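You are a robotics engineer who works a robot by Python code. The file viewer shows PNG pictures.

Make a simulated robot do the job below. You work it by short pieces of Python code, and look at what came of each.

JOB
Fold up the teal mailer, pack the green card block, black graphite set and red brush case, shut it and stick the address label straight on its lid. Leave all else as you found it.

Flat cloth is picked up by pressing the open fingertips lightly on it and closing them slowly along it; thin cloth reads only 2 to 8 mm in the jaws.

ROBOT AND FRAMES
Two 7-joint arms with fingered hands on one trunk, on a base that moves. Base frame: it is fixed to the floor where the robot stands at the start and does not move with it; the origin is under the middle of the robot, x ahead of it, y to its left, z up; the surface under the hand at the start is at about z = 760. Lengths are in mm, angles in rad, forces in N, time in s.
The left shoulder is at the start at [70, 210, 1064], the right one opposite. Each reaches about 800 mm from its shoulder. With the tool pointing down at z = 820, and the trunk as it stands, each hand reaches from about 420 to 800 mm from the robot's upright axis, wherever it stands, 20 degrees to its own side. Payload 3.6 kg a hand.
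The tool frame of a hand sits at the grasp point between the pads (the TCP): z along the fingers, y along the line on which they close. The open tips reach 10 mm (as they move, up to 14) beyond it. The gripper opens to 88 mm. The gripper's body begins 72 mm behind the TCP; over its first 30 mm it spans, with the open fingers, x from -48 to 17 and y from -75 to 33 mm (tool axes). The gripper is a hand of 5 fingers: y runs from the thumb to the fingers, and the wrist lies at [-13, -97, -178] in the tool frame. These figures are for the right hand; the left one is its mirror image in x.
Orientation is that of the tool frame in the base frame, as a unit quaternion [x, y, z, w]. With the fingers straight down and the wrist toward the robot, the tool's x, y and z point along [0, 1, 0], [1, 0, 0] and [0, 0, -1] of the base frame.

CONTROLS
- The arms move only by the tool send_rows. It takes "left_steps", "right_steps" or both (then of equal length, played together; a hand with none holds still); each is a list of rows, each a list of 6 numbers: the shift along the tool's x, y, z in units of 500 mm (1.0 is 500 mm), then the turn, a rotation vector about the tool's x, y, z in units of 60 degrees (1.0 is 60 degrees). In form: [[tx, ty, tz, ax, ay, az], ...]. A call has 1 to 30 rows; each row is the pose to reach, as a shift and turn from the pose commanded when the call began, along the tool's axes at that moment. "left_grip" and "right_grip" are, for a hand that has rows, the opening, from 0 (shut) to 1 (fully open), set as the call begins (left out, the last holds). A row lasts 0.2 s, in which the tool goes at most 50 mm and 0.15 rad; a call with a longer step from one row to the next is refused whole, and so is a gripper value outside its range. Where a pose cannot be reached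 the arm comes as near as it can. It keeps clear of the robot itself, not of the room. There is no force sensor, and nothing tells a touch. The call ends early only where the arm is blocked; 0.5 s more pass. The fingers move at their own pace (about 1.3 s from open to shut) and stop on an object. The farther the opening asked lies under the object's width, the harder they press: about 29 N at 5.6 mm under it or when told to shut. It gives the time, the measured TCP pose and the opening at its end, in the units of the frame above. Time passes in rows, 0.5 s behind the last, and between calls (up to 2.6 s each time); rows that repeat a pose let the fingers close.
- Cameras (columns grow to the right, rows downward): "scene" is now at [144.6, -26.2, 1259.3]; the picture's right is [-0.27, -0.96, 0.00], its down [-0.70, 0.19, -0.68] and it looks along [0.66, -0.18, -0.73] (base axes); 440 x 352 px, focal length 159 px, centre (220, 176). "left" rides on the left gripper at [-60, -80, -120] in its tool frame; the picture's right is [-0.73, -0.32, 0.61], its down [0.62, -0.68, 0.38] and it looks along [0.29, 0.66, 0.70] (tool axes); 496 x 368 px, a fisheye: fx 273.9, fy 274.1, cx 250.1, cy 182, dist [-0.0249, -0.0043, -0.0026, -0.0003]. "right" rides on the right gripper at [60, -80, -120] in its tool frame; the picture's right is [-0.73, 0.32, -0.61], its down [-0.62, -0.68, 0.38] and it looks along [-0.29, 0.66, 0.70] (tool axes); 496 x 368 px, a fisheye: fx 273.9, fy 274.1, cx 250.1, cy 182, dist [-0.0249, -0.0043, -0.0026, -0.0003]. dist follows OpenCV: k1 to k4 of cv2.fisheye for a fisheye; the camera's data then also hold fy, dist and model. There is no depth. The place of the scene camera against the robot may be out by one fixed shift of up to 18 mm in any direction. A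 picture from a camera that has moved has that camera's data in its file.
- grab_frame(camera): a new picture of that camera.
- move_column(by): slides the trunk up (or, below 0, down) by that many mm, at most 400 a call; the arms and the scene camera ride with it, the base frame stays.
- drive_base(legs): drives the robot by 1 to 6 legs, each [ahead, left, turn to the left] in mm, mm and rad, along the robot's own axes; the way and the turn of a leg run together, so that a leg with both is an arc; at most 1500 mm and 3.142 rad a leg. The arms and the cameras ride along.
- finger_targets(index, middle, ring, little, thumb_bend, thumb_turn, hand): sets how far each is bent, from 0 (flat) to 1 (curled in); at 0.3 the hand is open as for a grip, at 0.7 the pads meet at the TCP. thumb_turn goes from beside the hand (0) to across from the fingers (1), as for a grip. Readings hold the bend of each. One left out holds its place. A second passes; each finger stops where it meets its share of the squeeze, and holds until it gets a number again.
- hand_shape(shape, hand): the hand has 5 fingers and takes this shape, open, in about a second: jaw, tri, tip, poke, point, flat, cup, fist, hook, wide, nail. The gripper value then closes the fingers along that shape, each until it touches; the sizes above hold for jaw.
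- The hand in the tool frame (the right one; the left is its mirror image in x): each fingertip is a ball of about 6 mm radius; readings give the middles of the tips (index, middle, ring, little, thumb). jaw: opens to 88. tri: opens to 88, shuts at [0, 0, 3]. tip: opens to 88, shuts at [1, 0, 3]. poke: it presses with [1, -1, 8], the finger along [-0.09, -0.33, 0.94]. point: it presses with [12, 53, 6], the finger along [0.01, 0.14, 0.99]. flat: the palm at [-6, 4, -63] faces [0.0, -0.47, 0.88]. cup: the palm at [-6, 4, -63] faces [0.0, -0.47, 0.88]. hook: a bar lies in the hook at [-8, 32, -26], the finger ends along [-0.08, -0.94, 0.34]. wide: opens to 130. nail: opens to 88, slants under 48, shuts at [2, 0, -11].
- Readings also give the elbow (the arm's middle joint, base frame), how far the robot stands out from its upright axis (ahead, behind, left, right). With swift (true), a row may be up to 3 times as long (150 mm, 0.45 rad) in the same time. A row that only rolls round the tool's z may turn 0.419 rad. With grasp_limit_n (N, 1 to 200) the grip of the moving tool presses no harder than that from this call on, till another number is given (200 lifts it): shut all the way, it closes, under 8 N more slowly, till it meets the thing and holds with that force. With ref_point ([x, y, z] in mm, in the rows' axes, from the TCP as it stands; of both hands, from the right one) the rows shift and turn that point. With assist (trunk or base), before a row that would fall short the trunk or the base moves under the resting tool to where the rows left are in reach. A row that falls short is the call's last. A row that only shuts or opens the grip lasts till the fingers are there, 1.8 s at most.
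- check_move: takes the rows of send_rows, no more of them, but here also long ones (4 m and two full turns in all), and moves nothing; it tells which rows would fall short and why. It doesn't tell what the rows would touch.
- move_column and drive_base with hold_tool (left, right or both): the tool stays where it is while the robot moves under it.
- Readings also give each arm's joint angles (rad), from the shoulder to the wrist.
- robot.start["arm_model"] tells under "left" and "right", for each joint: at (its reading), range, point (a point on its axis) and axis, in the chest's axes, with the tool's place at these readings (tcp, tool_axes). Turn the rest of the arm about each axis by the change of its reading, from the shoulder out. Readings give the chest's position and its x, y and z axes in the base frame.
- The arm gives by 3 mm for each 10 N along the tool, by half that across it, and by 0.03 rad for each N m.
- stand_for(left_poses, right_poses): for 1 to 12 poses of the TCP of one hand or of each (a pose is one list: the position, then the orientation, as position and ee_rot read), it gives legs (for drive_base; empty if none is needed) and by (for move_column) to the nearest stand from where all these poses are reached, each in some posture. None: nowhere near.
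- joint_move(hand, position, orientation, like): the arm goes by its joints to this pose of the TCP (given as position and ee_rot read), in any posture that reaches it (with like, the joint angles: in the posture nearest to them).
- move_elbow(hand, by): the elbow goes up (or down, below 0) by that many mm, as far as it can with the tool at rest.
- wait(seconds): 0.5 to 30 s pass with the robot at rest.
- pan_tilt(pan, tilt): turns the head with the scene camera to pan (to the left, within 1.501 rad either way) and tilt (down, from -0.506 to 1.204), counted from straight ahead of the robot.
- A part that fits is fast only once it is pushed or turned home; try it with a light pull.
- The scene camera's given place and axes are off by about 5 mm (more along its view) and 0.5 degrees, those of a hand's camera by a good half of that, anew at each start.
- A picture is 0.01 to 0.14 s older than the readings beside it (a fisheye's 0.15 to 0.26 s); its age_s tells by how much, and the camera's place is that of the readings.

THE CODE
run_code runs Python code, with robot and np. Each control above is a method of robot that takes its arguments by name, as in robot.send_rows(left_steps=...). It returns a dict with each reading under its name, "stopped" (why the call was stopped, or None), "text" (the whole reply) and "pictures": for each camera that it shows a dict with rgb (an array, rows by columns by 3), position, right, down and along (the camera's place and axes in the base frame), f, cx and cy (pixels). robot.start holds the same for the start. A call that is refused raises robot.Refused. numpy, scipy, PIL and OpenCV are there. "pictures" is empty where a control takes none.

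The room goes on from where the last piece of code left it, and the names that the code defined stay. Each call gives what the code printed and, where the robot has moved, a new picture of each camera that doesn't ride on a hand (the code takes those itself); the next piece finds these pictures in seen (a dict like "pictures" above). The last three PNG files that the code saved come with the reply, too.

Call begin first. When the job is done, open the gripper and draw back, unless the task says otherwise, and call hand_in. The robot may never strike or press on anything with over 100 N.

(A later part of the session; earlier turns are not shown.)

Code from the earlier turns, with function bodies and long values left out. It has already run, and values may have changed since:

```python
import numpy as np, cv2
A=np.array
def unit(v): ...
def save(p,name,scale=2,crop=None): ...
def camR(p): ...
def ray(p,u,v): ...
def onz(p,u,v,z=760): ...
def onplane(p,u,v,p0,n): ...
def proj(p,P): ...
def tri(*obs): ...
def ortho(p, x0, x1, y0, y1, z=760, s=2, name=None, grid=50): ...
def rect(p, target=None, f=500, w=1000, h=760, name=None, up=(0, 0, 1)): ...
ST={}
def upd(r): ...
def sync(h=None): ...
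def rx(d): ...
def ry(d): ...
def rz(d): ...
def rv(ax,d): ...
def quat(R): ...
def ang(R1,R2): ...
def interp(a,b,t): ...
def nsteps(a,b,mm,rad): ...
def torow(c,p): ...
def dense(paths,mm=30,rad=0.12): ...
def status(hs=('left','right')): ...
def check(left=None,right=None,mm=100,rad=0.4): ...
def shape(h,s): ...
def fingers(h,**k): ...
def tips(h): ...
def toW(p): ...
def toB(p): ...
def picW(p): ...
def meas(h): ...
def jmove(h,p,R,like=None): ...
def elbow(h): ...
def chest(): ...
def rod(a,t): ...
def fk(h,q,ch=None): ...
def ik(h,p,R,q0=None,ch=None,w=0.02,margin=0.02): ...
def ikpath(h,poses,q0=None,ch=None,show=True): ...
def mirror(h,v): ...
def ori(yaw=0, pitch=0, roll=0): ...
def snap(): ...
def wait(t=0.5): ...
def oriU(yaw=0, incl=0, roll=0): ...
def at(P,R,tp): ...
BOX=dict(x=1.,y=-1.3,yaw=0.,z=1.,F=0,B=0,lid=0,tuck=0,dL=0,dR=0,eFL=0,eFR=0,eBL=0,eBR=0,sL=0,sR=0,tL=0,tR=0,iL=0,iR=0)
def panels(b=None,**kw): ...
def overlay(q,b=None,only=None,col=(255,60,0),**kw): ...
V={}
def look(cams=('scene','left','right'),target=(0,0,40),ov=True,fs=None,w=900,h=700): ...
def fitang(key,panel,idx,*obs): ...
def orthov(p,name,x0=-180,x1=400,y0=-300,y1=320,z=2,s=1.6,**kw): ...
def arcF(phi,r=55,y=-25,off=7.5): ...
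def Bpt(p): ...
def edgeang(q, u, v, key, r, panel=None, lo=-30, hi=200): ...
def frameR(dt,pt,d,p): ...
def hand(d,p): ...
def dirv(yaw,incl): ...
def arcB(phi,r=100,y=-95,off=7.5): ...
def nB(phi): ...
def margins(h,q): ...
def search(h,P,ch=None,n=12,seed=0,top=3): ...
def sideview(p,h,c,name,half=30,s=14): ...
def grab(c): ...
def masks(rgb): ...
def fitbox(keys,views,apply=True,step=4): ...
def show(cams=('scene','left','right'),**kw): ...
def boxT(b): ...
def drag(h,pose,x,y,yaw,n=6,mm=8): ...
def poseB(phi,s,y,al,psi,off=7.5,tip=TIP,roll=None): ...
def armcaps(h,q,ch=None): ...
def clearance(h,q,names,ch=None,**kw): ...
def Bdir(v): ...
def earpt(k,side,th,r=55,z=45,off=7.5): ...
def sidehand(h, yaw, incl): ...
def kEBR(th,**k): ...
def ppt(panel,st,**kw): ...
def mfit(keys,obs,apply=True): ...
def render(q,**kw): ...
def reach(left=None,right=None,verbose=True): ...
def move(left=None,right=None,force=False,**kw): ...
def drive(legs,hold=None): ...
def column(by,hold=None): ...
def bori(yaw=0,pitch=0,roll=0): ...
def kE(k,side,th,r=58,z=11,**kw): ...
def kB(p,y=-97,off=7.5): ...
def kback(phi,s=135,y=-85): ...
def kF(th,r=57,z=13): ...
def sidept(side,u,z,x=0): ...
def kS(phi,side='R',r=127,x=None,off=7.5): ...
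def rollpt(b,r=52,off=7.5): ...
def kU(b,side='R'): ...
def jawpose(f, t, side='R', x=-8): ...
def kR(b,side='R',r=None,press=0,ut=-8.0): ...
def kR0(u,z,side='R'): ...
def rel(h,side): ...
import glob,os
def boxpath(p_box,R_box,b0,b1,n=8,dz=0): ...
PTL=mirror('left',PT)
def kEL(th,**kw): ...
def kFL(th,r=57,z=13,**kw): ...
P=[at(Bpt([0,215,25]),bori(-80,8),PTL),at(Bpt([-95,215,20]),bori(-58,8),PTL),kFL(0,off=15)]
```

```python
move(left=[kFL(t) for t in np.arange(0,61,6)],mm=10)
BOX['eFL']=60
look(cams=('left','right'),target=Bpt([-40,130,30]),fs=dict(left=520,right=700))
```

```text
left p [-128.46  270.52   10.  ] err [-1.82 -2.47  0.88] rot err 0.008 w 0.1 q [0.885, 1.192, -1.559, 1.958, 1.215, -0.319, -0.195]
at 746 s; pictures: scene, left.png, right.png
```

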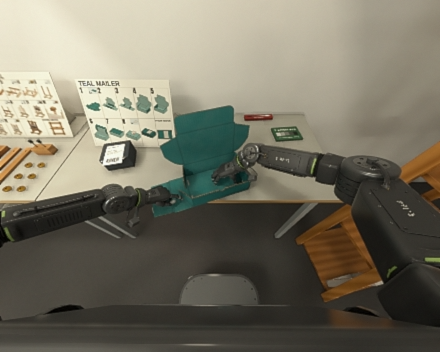

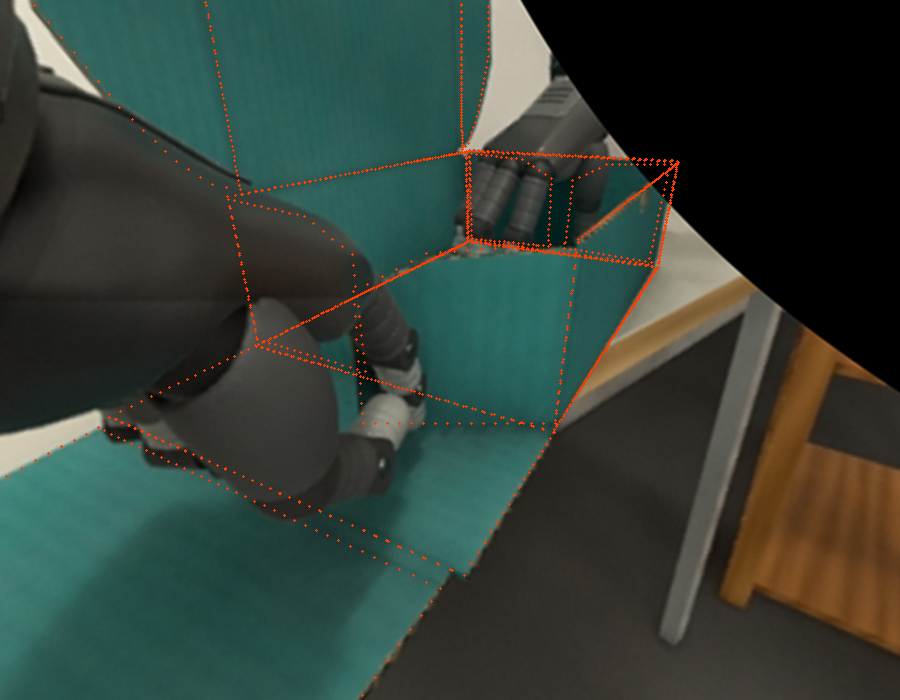

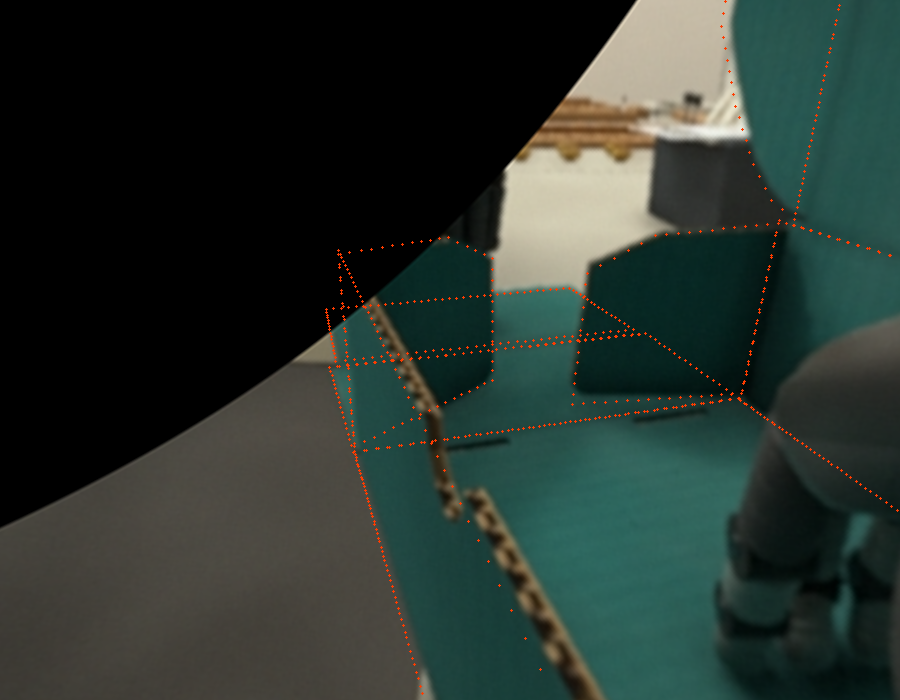

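```python
move(left=[kFL(t) for t in np.arange(65,126,6)],mm=10)
BOX['eFL']=125
look(cams=('right',),target=Bpt([-20,110,30]),fs=dict(left=520,right=700)); os.rename('right.png','r0.png')
move(left=[kFL(t) for t in np.arange(119,69,-8)]+[at(Bpt([-10,175,45]),bori(-82,8),PTL),at(Bpt([20,200,90]),bori(-90,8),PTL)],mm=14)
BOX['eFL']=88
look(cams=('left','right'),target=Bpt([0,110,30]),fs=dict(left=620,right=700))
```

```text
left p [-95.92 216.63   8.9 ] err [-1.61 -2.37 -0.22] rot err 0.007 w 80.7 q [0.998, 0.998, -1.614, 1.824, 1.417, -0.391, -0.4]
left p [-80.18 337.31  85.6 ] err [-2.2  -1.58 -0.52] rot err 0.010 w 0.0 q [1.086, 1.241, -1.459, 1.721, 2.115, -0.754, -1.159]
at 753 s; pictures: scene, r0.png, left.png, right.png
```

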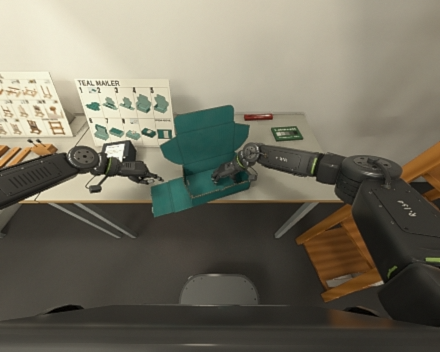

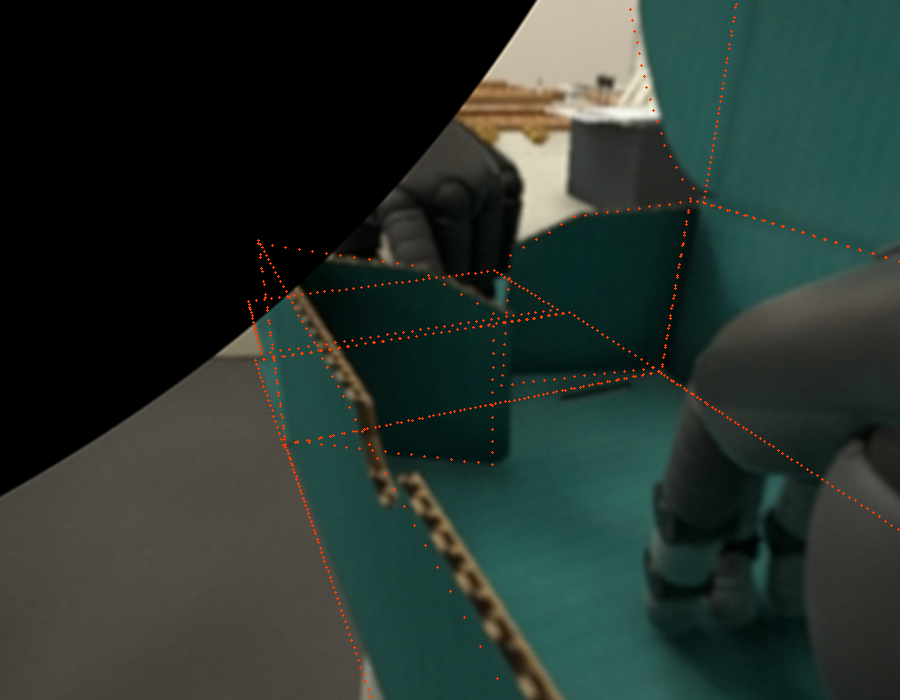

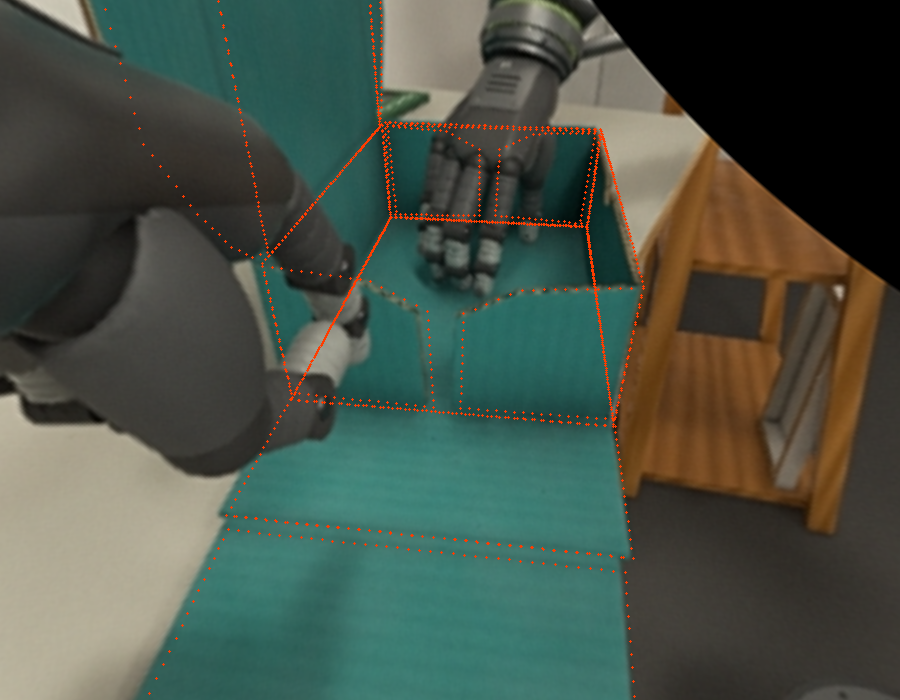

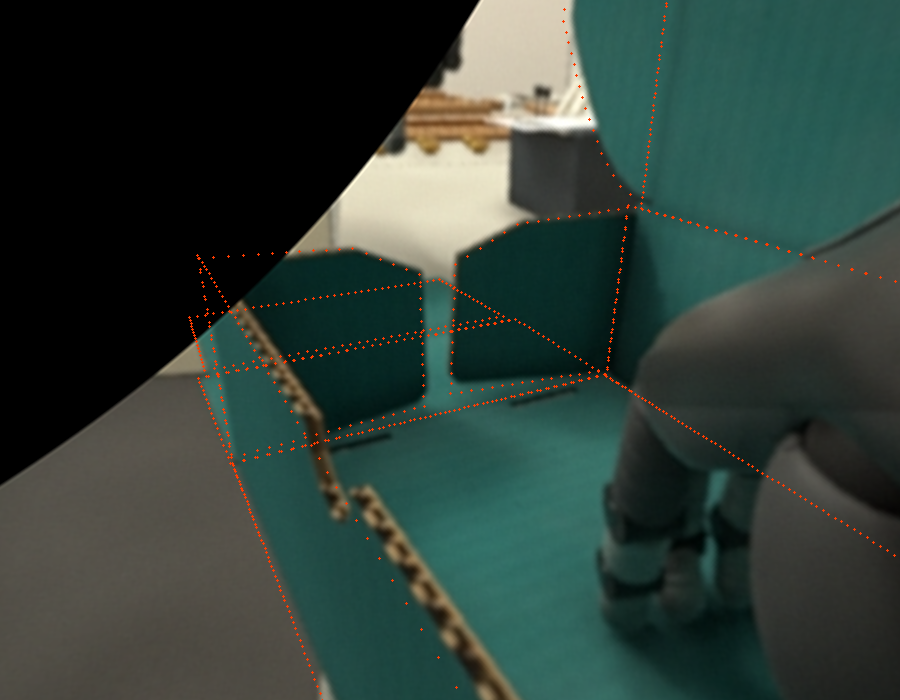

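```python
PS=[kS(p,'L') for p in (-5,15,40,65,95)]+[kU(b,'L') for b in (20,50,75)]
for p,R in PS: print(p.round(),(p+R@mirror('left',[-13,-97,-178])).round(),(p+R@A([-60,-80,-120])).round())
res=search('left',PS)
```

```text
[-136.  310.   35.] [-217.  459.  147.] [-127.  437.  125.]
[-128.  312.   79.] [-209.  460.  191.] [-119.  439.  169.]
[-100.  297.  129.] [-181.  446.  241.] [-91. 425. 219.]
[-86. 258. 165.] [-167.  407.  277.] [-78. 385. 255.]
[-66. 197. 180.] [-146.  346.  292.] [-57. 325. 270.]
[-57. 193. 181.] [-137.  342.  293.] [-48. 320. 271.]
[-44. 160. 168.] [-114.  283.  314.] [-26. 267. 281.]
[-36. 140. 147.] [-94. 236. 317.] [ -9. 227. 274.]
margin 0.44
    [ 0.81  1.34 -1.58  1.86 -0.81  0.38 -1.52] elb [-409.  577.  333.] wr [-217.  459.  147.]
    [ 0.85  1.41 -1.51  1.94 -0.95  0.45 -1.31] elb [-420.  583.  352.] wr [-208.  461.  191.]
    [ 0.95  1.4  -1.44  1.99 -1.1   0.55 -1.05] elb [-412.  582.  358.] wr [-181.  446.  241.]
    [ 1.03  1.34 -1.4   2.06 -1.3   0.6  -0.74] elb [-392.  577.  355.] wr [-167.  407.  277.]
    [ 1.1   1.17 -1.39  2.07 -1.55  0.64 -0.42] elb [-346.  555.  339.] wr [-146.  346.  292.]
    [ 1.09  1.13 -1.37  2.04 -1.55  0.65 -0.42] elb [-338.  551.  335.] wr [-137.  342.  293.]
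    [ 1.26  0.95 -1.48  1.98 -1.71  0.88 -0.15] elb [-286.  518.  343.] wr [-113.  283.  314.]
    [ 1.43  0.79 -1.67  1.89 -1.71  0.98 -0.04] elb [-245.  482.  366.] wr [-93. 236. 316.]
margin 0.40
    [ 0.13  1.26 -0.77  1.86 -1.17  0.55 -1.27] elb [-444.  571.  293.] wr [-217.  459.  147.]
    [ 0.18  1.35 -0.75  1.94 -1.17  0.58 -1.17] elb [-442.  580.  320.] wr [-208.  461.  191.]
    [ 0.33  1.33 -0.73  1.99 -1.27  0.69 -0.96] elb [-429.  578.  322.] wr [-181.  446.  241.]
    [ 0.49  1.26 -0.76  2.06 -1.44  0.77 -0.69] elb [-407.  571.  311.] wr [-167.  407.  277.]
    [ 0.68  1.08 -0.88  2.07 -1.65  0.85 -0.42] elb [-361.  545.  285.] wr [-146.  346.  292.]
    [ 0.75  1.07 -0.95  2.04 -1.64  0.83 -0.42] elb [-351.  542.  289.] wr [-137.  342.  293.]
    [ 1.1   0.93 -1.28  1.98 -1.76  0.98 -0.17] elb [-293.  515.  315.] wr [-113.  283.  314.]
    [ 1.39  0.79 -1.61  1.89 -1.73  1.01 -0.05] elb [-247.  482.  357.] wr [-93. 236. 316.]
margin 0.02
    [ 0.33  1.31 -1.02  1.86  2.08 -0.48  1.8 ] elb [-431.  575.  308.] wr [-217.  459.  147.]
    [ 0.34  1.38 -0.93  1.94  2.03 -0.53  1.94] elb [-436.  581.  330.] wr [-208.  460.  191.]
    [ 0.48  1.36 -0.9   1.99  1.92 -0.65  2.16] elb [-424.  580.  334.] wr [-181.  446.  241.]
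    [ 0.65  1.3  -0.96  2.06  1.75 -0.7   2.44] elb [-402.  574.  328.] wr [-167.  407.  277.]
    [ 0.72  1.09 -0.93  2.07  1.5  -0.82  2.72] elb [-360.  546.  291.] wr [-146.  346.  292.]
    [ 0.69  1.04 -0.87  2.04  1.48 -0.87  2.72] elb [-354.  538.  279.] wr [-137.  342.  293.]
    [ 0.91  0.88 -1.04  1.98  1.32 -1.11  2.93] elb [-301.  506.  282.] wr [-113.  283.  314.]
    [ 0.89  0.69 -0.98  1.89  1.18 -1.39  2.98] elb [-272.  460.  256.] wr [-93. 236. 316.]
at 753 s; pictures: none, as the robot has not moved
```

```python
move(left=[(A([-170,400,170]),ori(-68,20))]); shape('left','jaw')
pre=(kS(-5,'L')[0]+Bdir([-10,65,60]),kS(-5,'L')[1])
q,e,a,pts=ik('left',*pre,q0=res[0][1][0]); print(pre[0],q,e)
q0=A(ST['left_joint angles'])
for t in np.linspace(0,1,9):
    P_,Q,pts=fk('left',q0+(q-q0)*t); print(P_.round(),(P_+Q@A([9,50,3])).round(),(P_+Q@A([0,-50,3])).round(),'cam',(P_+Q@A([-60,-80,-120])).round(),pts[3].round())
```

```text
left p [-171.49  398.36  169.2 ] err [-1.49 -1.64 -0.8 ] rot err 0.009 w 0.0 q [1.002, 1.709, -1.386, 1.972, 2.616, -0.808, -1.567]
left jaw [0.3, 0.37, 0.34, 0.43, 0.19, 0.99] [[-5.2, 49.4, 2.1], [9.1, 42.5, 3.3], [23.9, 44.9, 1.4], [35.8, 37.9, -11.7], [-0.2, -46.8, 1.4]]
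[-166.96  368.11   94.53] [ 0.8   1.6  -1.5   1.96 -0.67  0.54 -1.64] 9.2346836307804e-05
[-174.  398.  170.] [-148.  357.  184.] [-191.  440.  150.] cam [-274.  483.  254.] [-488.  593.  412.]
[-152.  450.  123.] [-129.  404.  126.] [-165.  498.  118.] cam [-266.  506.  214.] [-485.  593.  410.]
[-122.  496.  108.] [-103.  449.  100.] [-130.  544.  117.] cam [-250.  536.  188.] [-481.  593.  407.]
[-90. 520. 117.] [-76. 474.  99.] [-93. 565. 139.] cam [-228.  562.  176.] [-478.  593.  404.]
[-65. 514. 137.] [-56. 472. 110.] [-64. 553. 170.] cam [-202.  578.  177.] [-475.  593.  401.]
[-57. 482. 153.] [-54. 446. 118.] [-53. 511. 194.] cam [-177.  577.  185.] [-472.  593.  398.]
[-72. 435. 154.] [-74. 407. 111.] [-67. 453. 200.] cam [-158.  559.  193.] [-469.  593.  395.]
[-111.  391.  133.] [-118.  375.   85.] [-106.  397.  183.] cam [-151.  529.  194.] [-467.  593.  392.]
[-167.  368.   95.] [-176.  366.   44.] [-164.  361.  144.] cam [-158.  495.  185.] [-464.  592.  388.]
at 755 s; pictures: scene
```

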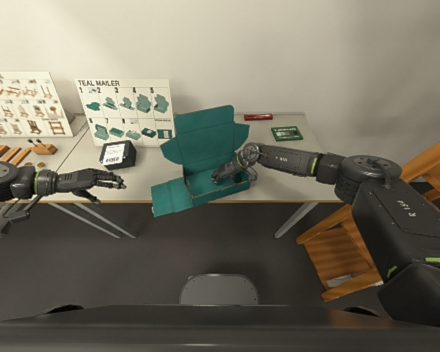

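```python
move(left=[(A([-180,400,200]),ori(-68,20))],lg=1,quiet=True)
pre2=(pre[0]+A([-10,0,55]),pre[1]); q,e,a,pts=ik('left',*pre2,q0=q)
jmove('left',*pre2,like=q)
k=kS(-6,'L')
move(left=[(k[0]+Bdir([0,55,0]),k[1])],mm=20)
print(tips('left'))
look(target=Bpt([-30,260,0]),fs=dict(left=520,right=700))
```

```text
left p [-176.6   367.67  149.1 ] err [ 0.35 -0.45 -0.43] rot err 0.005 w 87.8 q [0.691, 1.749, -1.295, 2.098, -0.668, 0.583, -1.548]
left p [-153.85  361.29   32.9 ] err [ 0.27 -0.32  0.56] rot err 0.001 w 87.8 q [0.693, 1.436, -1.496, 1.792, -0.571, 0.482, -1.805]
[[-150.01  365.42  -16.5 ]
 [-162.5   358.3   -16.81]
 [-176.18  355.82  -17.02]
 [-195.75  364.51  -13.42]
 [-151.55  355.96   82.28]]
at 762 s; pictures: scene, scene.png, left.png, right.png
```

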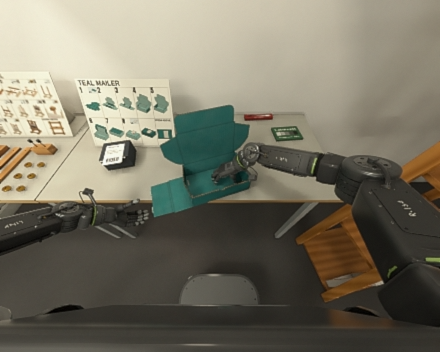

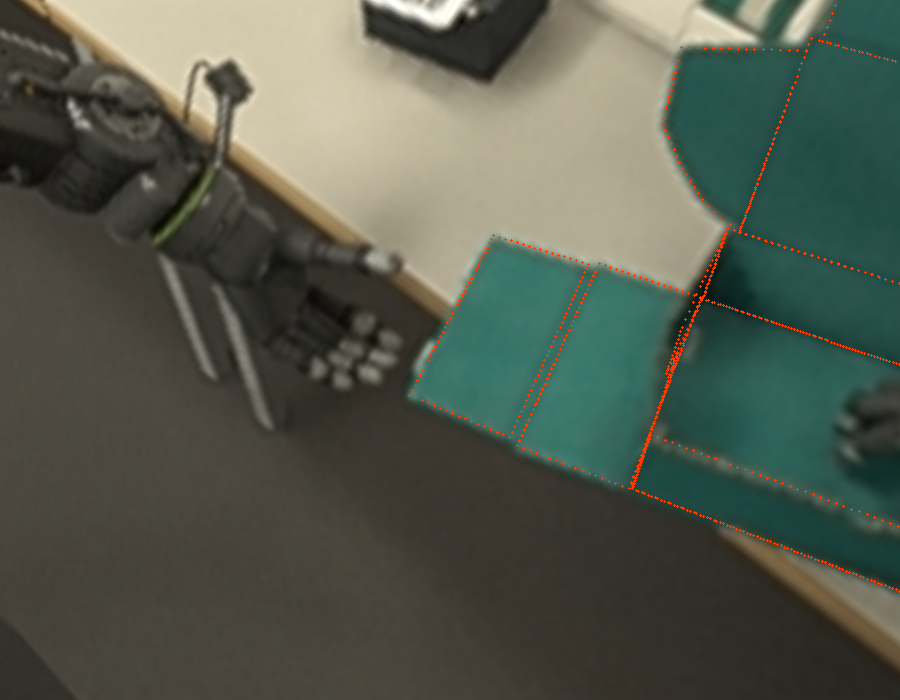

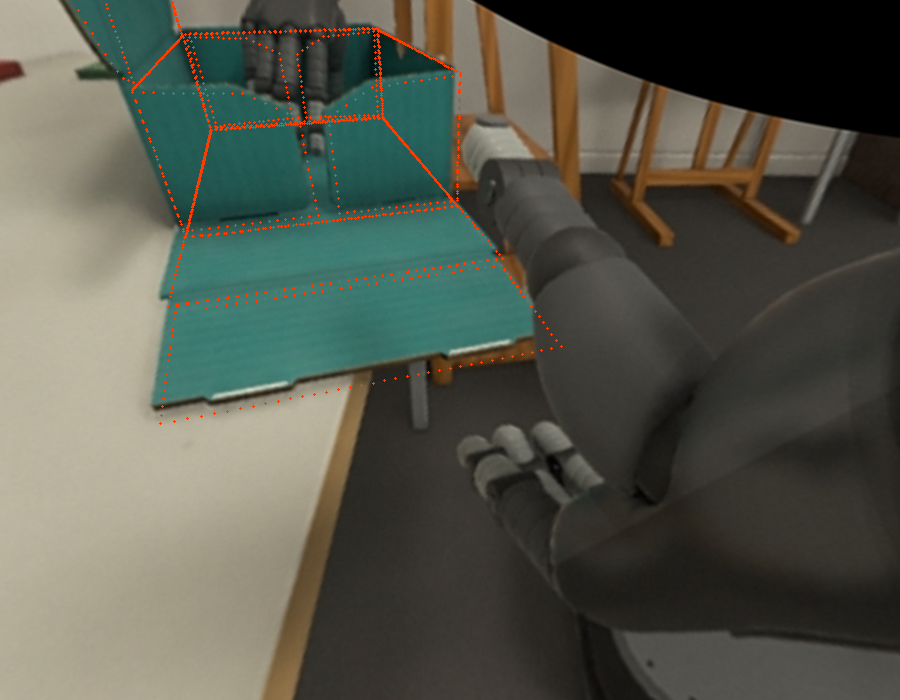

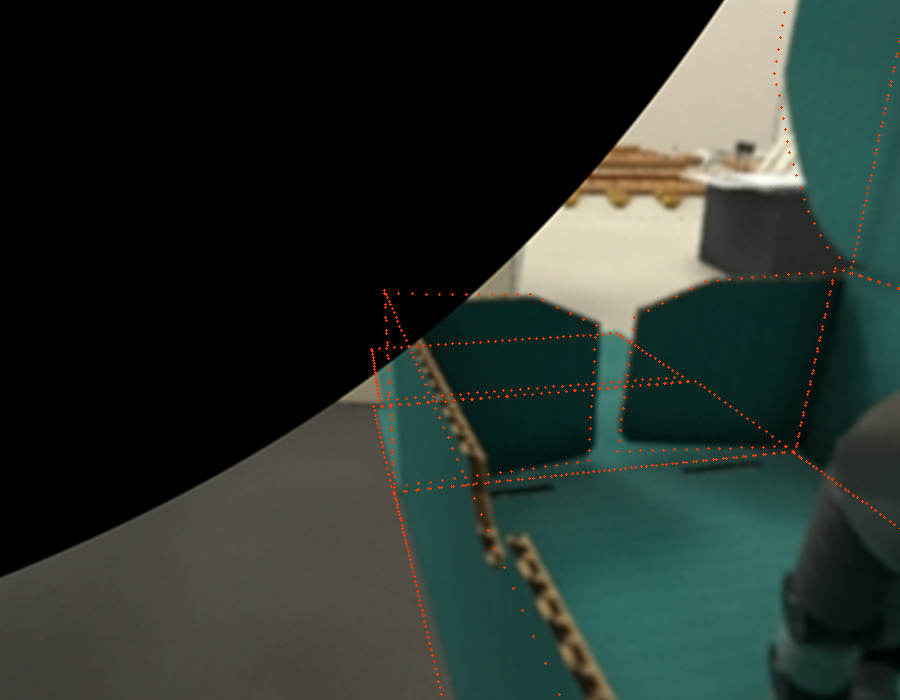

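```python
move(left=[kS(-6,'L')],mm=15,quiet=True)
move(left=[kS(p,'L') for p in np.arange(-3,51,4)],mm=12)
BOX['sL']=49
look(target=Bpt([0,170,60]),fs=dict(left=520,right=600))
```

```text
left p [-96.01 285.35 143.9 ] err [-0.19  0.42 -0.1 ] rot err 0.004 w 85.3 q [1.049, 1.4, -1.491, 2.026, -1.159, 0.559, -0.944]
at 767 s; pictures: scene, scene.png, left.png, right.png
```

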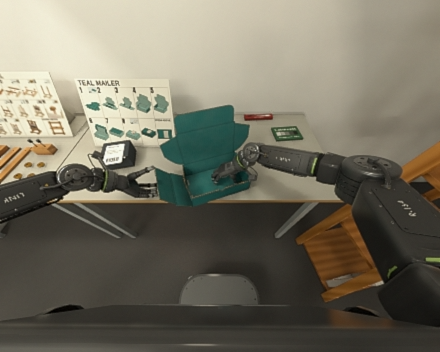

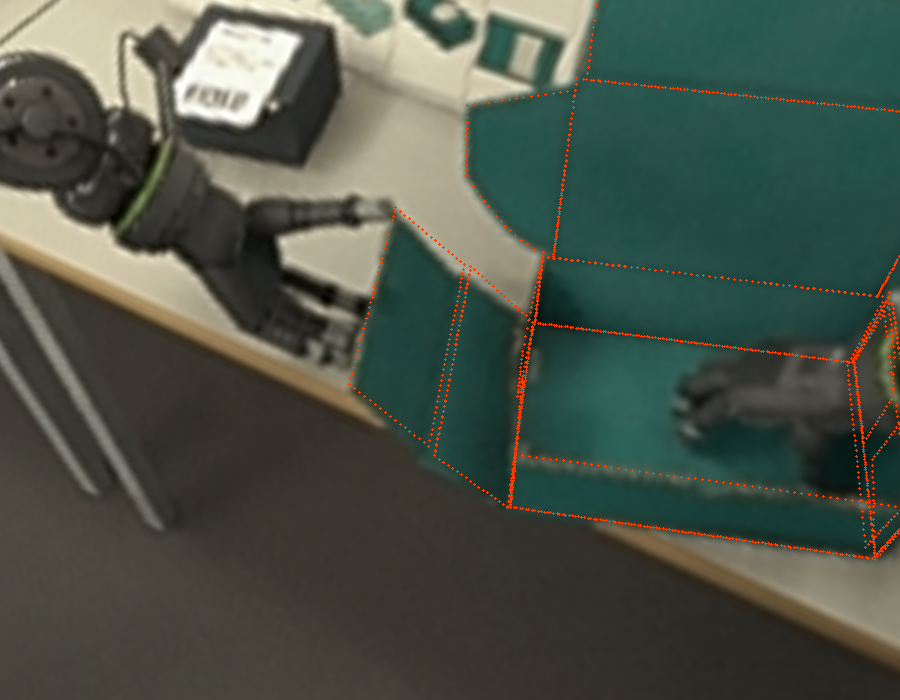

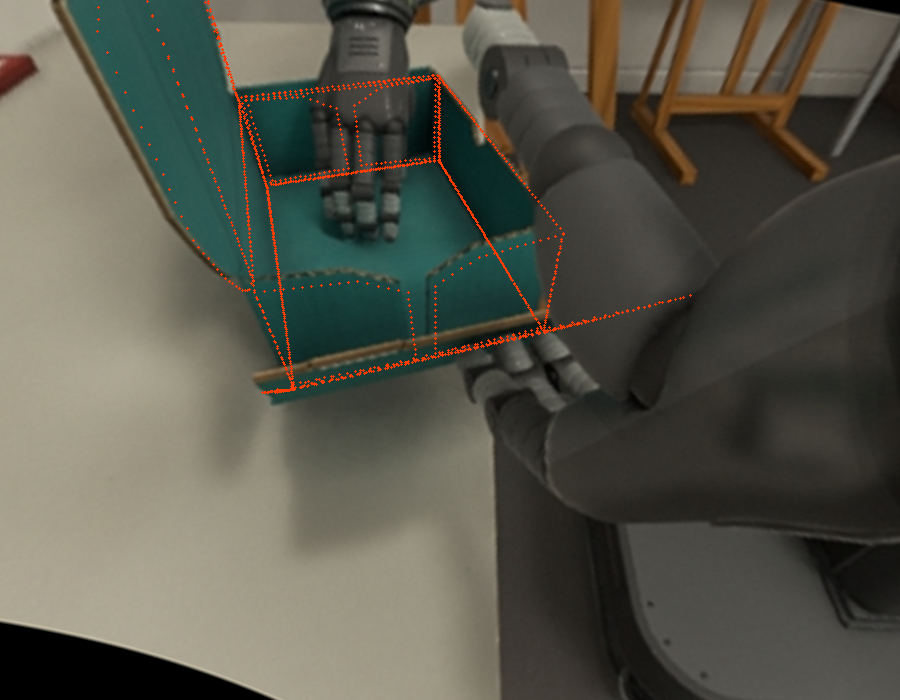

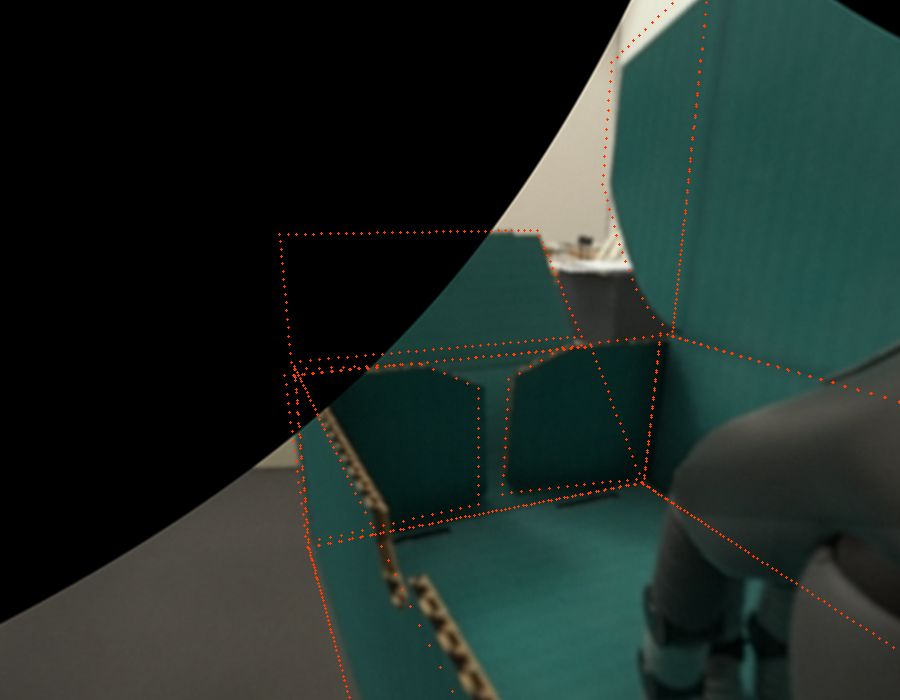

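```python
move(left=[kS(p,'L') for p in np.arange(53,96,4)],mm=12)
BOX.update(sL=86,tL=7,iL=7)
look(cams=('scene','right'),target=Bpt([0,130,70]),fs=dict(left=520,right=600)); os.rename('right.png','r0.png'); os.rename('scene.png','s0.png')
move(left=[kU(b,'L') for b in np.arange(20,76,5)],mm=12)
BOX.update(sL=90,tL=37,iL=37)
look(cams=('left','right'),target=Bpt([0,110,70]),fs=dict(left=520,right=600))
```

```text
left p [-67.31 202.01 179.9 ] err [-0.33  0.37 -0.39] rot err 0.004 w 85.3 q [1.169, 1.19, -1.491, 2.073, -1.518, 0.592, -0.438]
left p [-36.39 139.76 146.9 ] err [-0.07  0.1  -0.48] rot err 0.003 w 85.2 q [1.395, 0.799, -1.62, 1.901, -1.733, 1.009, -0.037]
at 773 s; pictures: scene, r0.png, left.png, right.png
```

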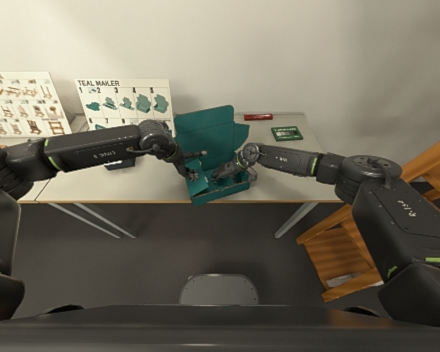

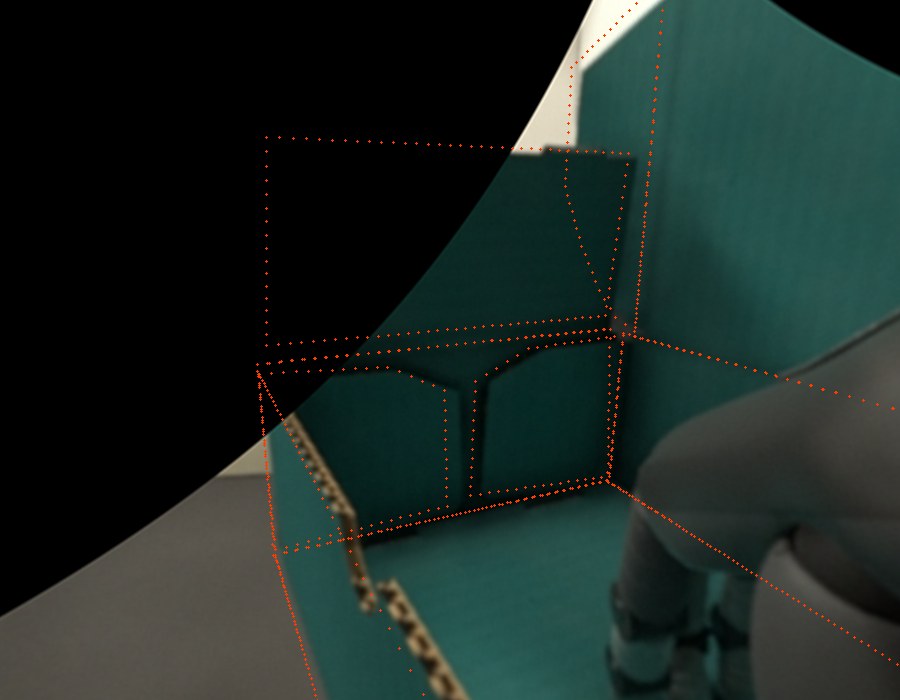

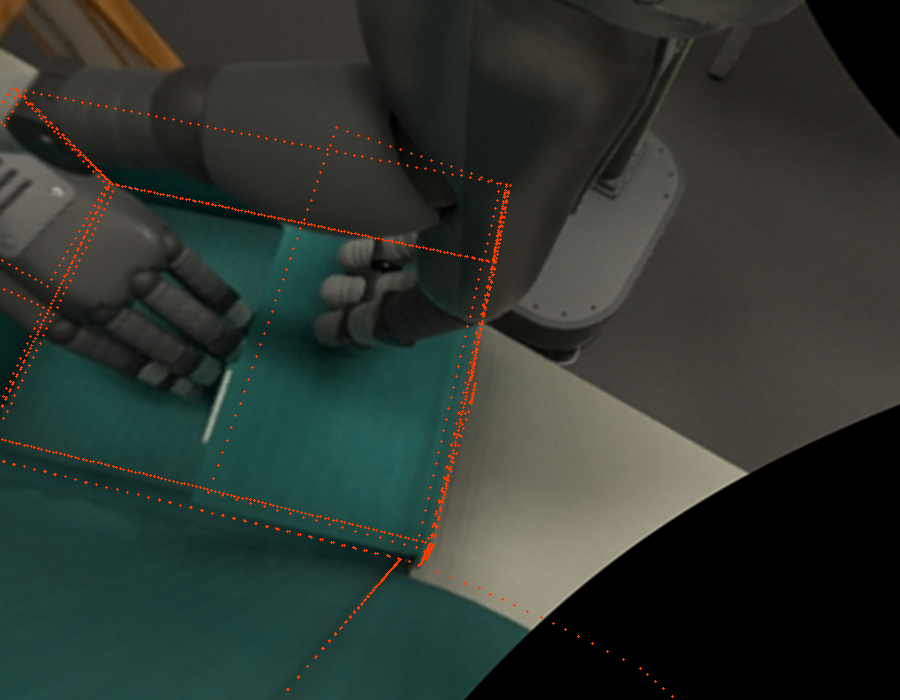

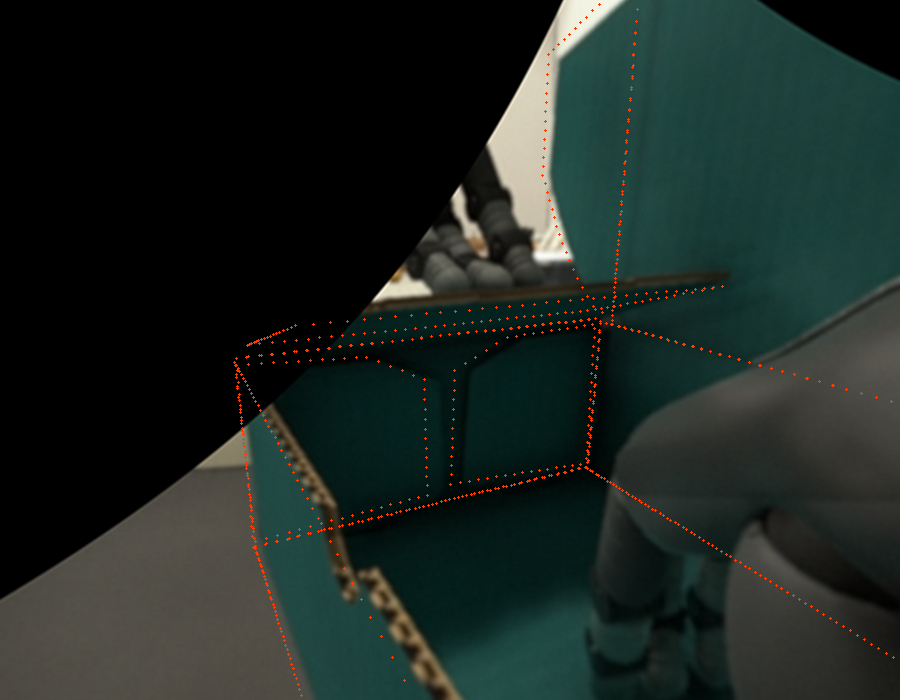

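```python
k=kS(65,'L')
move(left=[kU(50,'L'),kU(20,'L'),kS(85,'L'),kS(70,'L'),(k[0]+Bdir([0,30,15]),k[1]),(A([-175,370,200]),k[1])],mm=20)
look(cams=('scene','left','right'),target=Bpt([0,130,70]),fs=dict(left=520,right=600),ov=False)
PR=[kR0(-110,150,'L'),kR0(-55,128,'L'),kR0(-20,128,'L')]+[kR(b,'L')[0] for b in (10,50,90,130,160)]+[(sidept('L',3.5,39,-8),bori(-90,15))]
res=search('left',PR,top=2)
```

```text
left p [-175.9   371.41  202.1 ] err [-0.9   1.41  2.1 ] rot err 0.002 w 84.8 q [1.08, 1.82, -1.482, 2.154, -0.791, 0.74, -1.337]
margin 0.36
    [ 0.2   1.29 -0.58  1.73 -0.43  0.87  1.39] elb [-436.  576.  309.] wr [-167.  514.  212.]
    [ 0.33  1.15 -0.71  1.74 -0.58  0.77  1.48] elb [-412.  557.  274.] wr [-149.  462.  190.]
    [ 0.42  1.09 -0.79  1.75 -0.66  0.7   1.56] elb [-395.  547.  263.] wr [-138.  429.  190.]
    [ 0.5   1.06 -0.86  1.77 -0.73  0.65  1.64] elb [-382.  541.  262.] wr [-130.  407.  197.]
    [ 0.62  0.99 -1.    1.76 -0.85  0.57  1.76] elb [-357.  527.  256.] wr [-117.  370.  193.]
    [ 0.65  0.91 -1.08  1.68 -0.9   0.54  1.76] elb [-342.  511.  245.] wr [-110.  350.  169.]
    [ 0.88  0.86 -1.26  1.74 -1.59  0.7   2.51] elb [-304.  499.  268.] wr [-94. 303. 211.]
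    [ 0.85  0.8  -1.2   1.72 -1.78  0.89  2.64] elb [-297.  486.  257.] wr [-88. 285. 217.]
    [ 0.7   0.89 -1.1   1.72 -1.47  0.68  2.29] elb [-332.  507.  248.] wr [-104.  333.  189.]
margin 0.34
    [ 0.04  1.19 -0.33  1.73  2.53 -0.93 -1.62] elb [-447.  566.  280.] wr [-167.  514.  212.]
    [ 0.1   0.94 -0.3   1.74  2.2  -0.94 -1.42] elb [-433.  528.  218.] wr [-149.  462.  190.]
    [ 0.16  0.85 -0.33  1.75  2.06 -0.92 -1.32] elb [-419.  509.  199.] wr [-138.  428.  190.]
    [ 0.21  0.81 -0.37  1.77  1.98 -0.9  -1.24] elb [-407.  500.  194.] wr [-130.  407.  197.]
    [ 0.3   0.76 -0.48  1.76  1.85 -0.86 -1.14] elb [-387.  485.  187.] wr [-117.  370.  193.]
    [ 0.33  0.7  -0.55  1.68  1.79 -0.83 -1.16] elb [-377.  470.  178.] wr [-110.  350.  169.]
    [ 0.61  0.75 -0.87  1.74  1.39 -0.93 -0.66] elb [-328.  479.  216.] wr [-94. 303. 211.]
    [ 0.79  0.78 -1.11  1.72  1.33 -0.94 -0.51] elb [-303.  482.  245.] wr [-88. 285. 217.]
    [ 0.61  0.86 -0.96  1.72  1.61 -0.75 -0.84] elb [-340.  501.  232.] wr [-104.  332.  189.]
at 777 s; pictures: scene, scene.png, left.png, right.png
```

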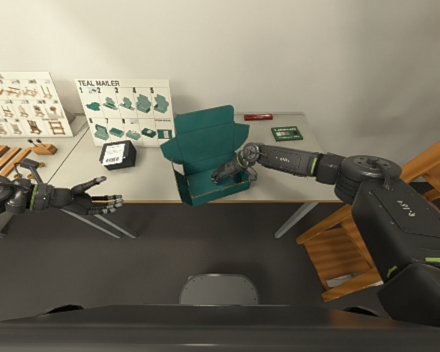

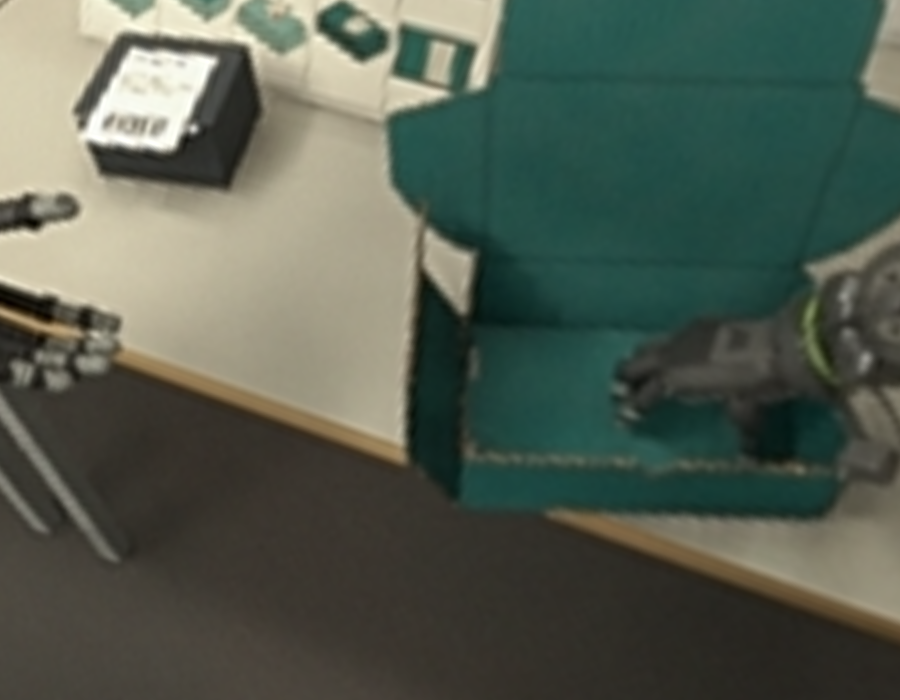

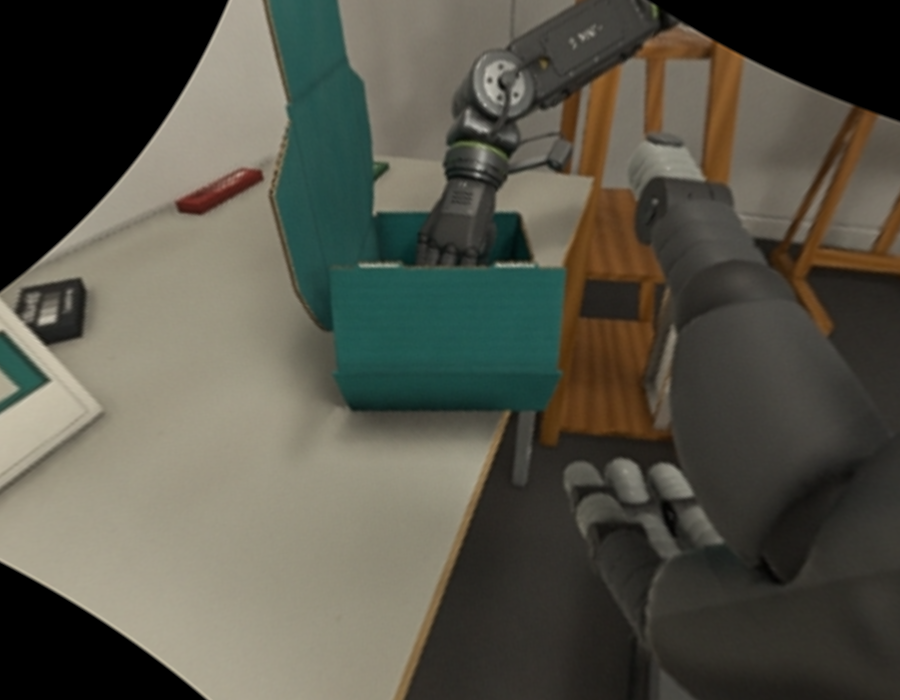

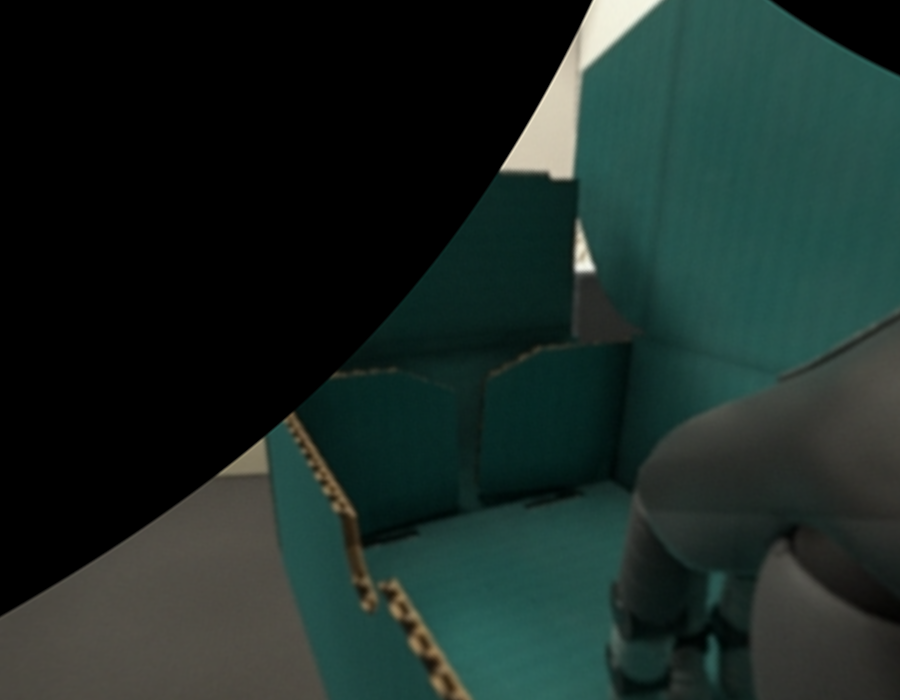

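```python
BOX.update(sL=62,tL=18,iL=18,eFL=90,eBL=90)
fitbox(['x','y','yaw','sL','iL'],[V['left'],V['scene']],apply=False)
pre=(A([-170,395,200]),kR0(-110,150,'L')[1])
q,e,a,pts=ik('left',*pre,q0=res[0][1][0]+A([0.5,0.2,-0.6,0,0,0,0])); print(q,e,pts[3])
q0=A(ST['left_joint angles'])
for t in np.linspace(0,1,7):
    P_,Q,pts=fk('left',q0+(q-q0)*t); print(P_.round(),(P_+Q@A([9,50,3])).round(),(P_+Q@A([0,-50,3])).round(),'cam',(P_+Q@A([-60,-80,-120])).round(),pts[3].round())
show()
```

```text
{'x': -22.2, 'y': 92.2, 'yaw': 19.1, 'sL': 62.9, 'iL': 14.6} 7191
[ 0.75  1.69 -1.22  1.84 -0.06  1.    1.17] 0.00018642032133872564 [-478.5   592.95  414.52]
[-179.  372.  202.] [-187.  369.  152.] [-176.  365.  252.] cam [-170.  499.  292.] [-521.  590.  426.]
[-166.  383.  198.] [-190.  365.  156.] [-146.  390.  243.] cam [-172.  527.  258.] [-513.  591.  426.]
[-160.  393.  191.] [-189.  360.  165.] [-128.  416.  223.] cam [-190.  542.  227.] [-505.  591.  425.]
[-159.  400.  185.] [-184.  356.  178.] [-127.  436.  197.] cam [-217.  543.  207.] [-498.  592.  423.]
[-162.  401.  182.] [-176.  354.  194.] [-139.  445.  174.] cam [-245.  532.  203.] [-491.  592.  421.]
[-167.  399.  187.] [-163.  354.  211.] [-160.  442.  162.] cam [-265.  517.  218.] [-485.  593.  418.]
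[-170.  395.  200.] [-148.  359.  228.] [-182.  430.  167.] cam [-271.  505.  245.] [-478.  593.  415.]
at 777 s; pictures: scene.png, left.png, right.png
```

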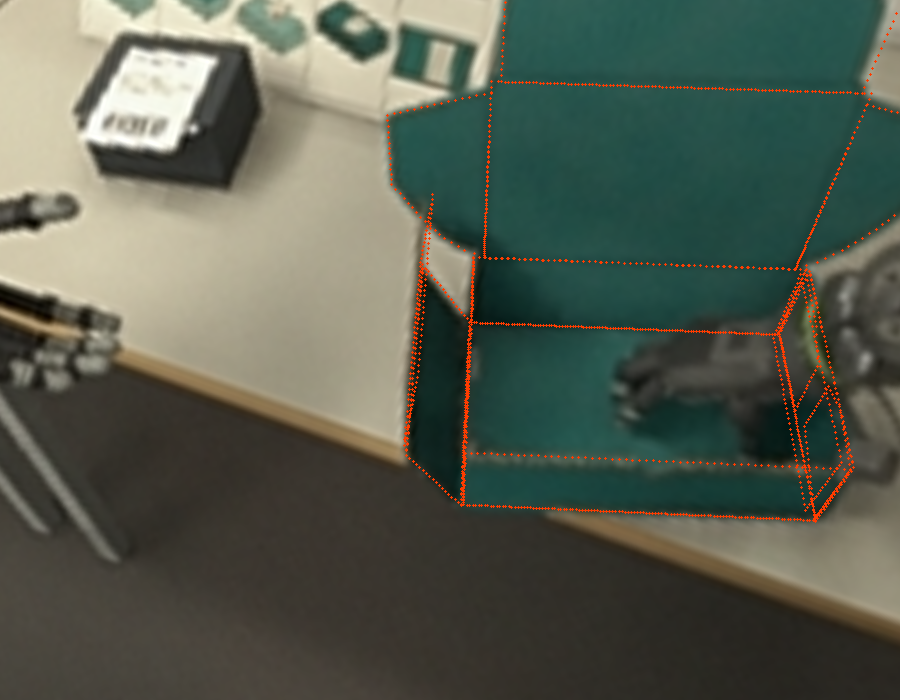

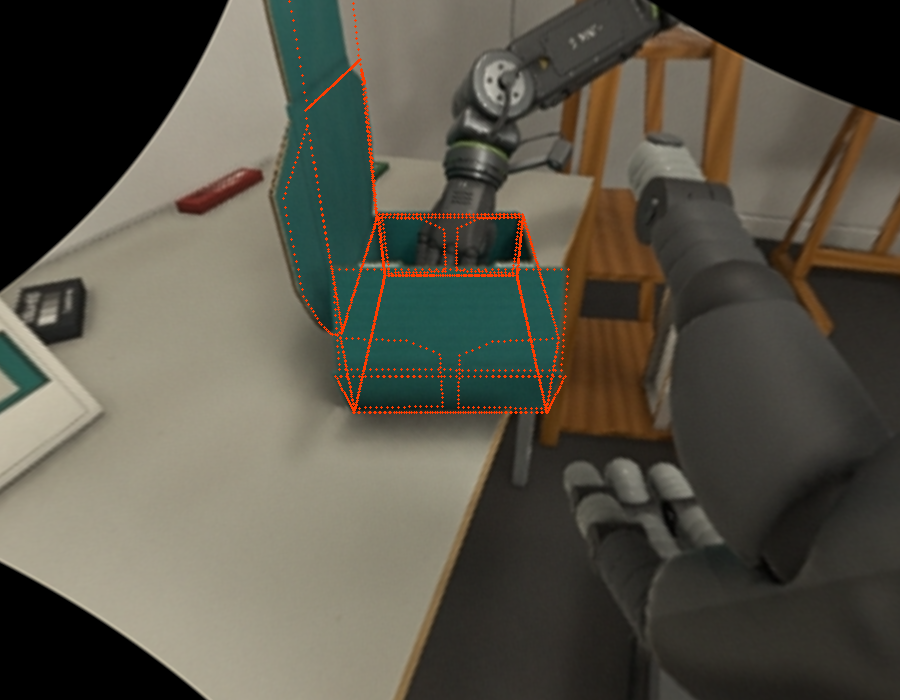

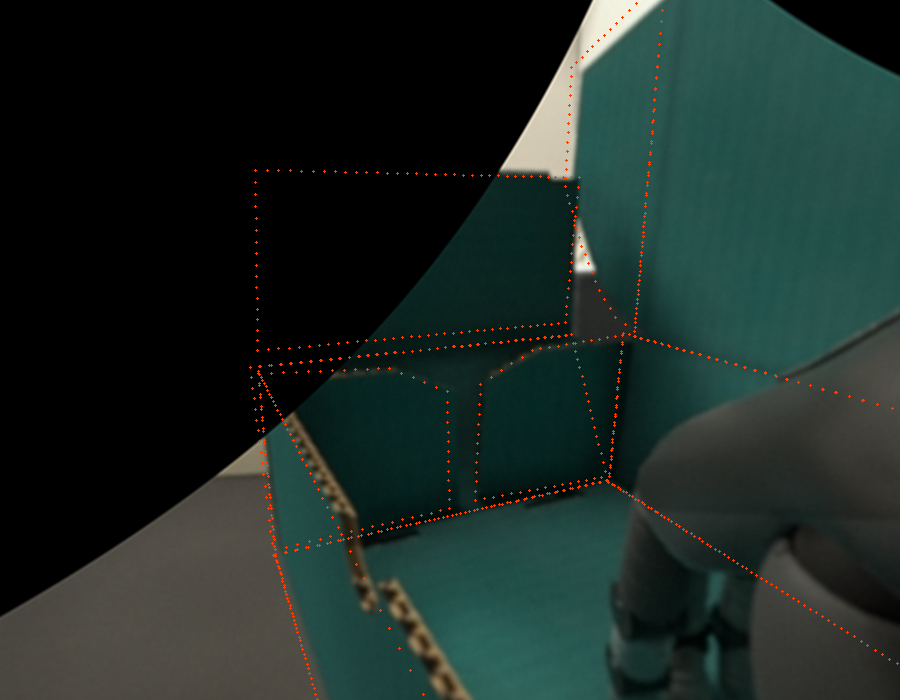

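```python
BOX.update(x=-23.8,y=90.4)
jmove('left',*pre,like=q)
move(left=[kR0(-110,150,'L')],lg=0.73,quiet=True)
move(left=[kR0(-55,128,'L')],mm=20,quiet=True)
print(rel('left','L'))
move(left=[kR0(-20,128,'L')],mm=10)
for b in (10,30,50):
    p,g=kR(b,'L'); move(left=p,lg=float(np.clip(g,0,1)),mm=10,quiet=True,grasp_limit_n=25)
status(['left']); print(rel('left','L'))
BOX.update(sL=90,tL=25,iL=25)
look(cams=('scene','left','right'),target=Bpt([0,120,70]),fs=dict(left=450,right=600))
```

```text
left p [-169.81  395.11  199.7 ] err [ 0.19  0.11 -0.3 ] rot err 0.005 w 84.8 q [0.737, 1.696, -1.218, 1.847, -0.049, 1.0, 1.161]
[[-11.16  57.13 126.91]
 [  2.64  56.65 127.08]
 [ 16.56  57.73 131.23]
 [ 29.31  65.37 140.03]
 [ -6.4  117.17  80.79]]
left p [-85.73 249.07 108.  ] err [ 1.55 -0.18 -1.27] rot err 0.005 w 64.1 q [0.77, 1.183, -1.262, 1.756, -0.307, 0.616, 1.293]
left p [-68.   196.05 102.2 ] err [ 0.77  0.23 -0.02] rot err 0.003 w 66.1 q [0.909, 1.054, -1.391, 1.761, -0.466, 0.468, 1.475]
[[-12.33 -38.69 117.57]
 [  1.77 -39.58 117.54]
 [ 15.68 -36.86 121.82]
 [ 28.41 -30.33 131.24]
 [ -6.48  26.02  74.71]]
at 788 s; pictures: scene, scene.png, left.png, right.png
```

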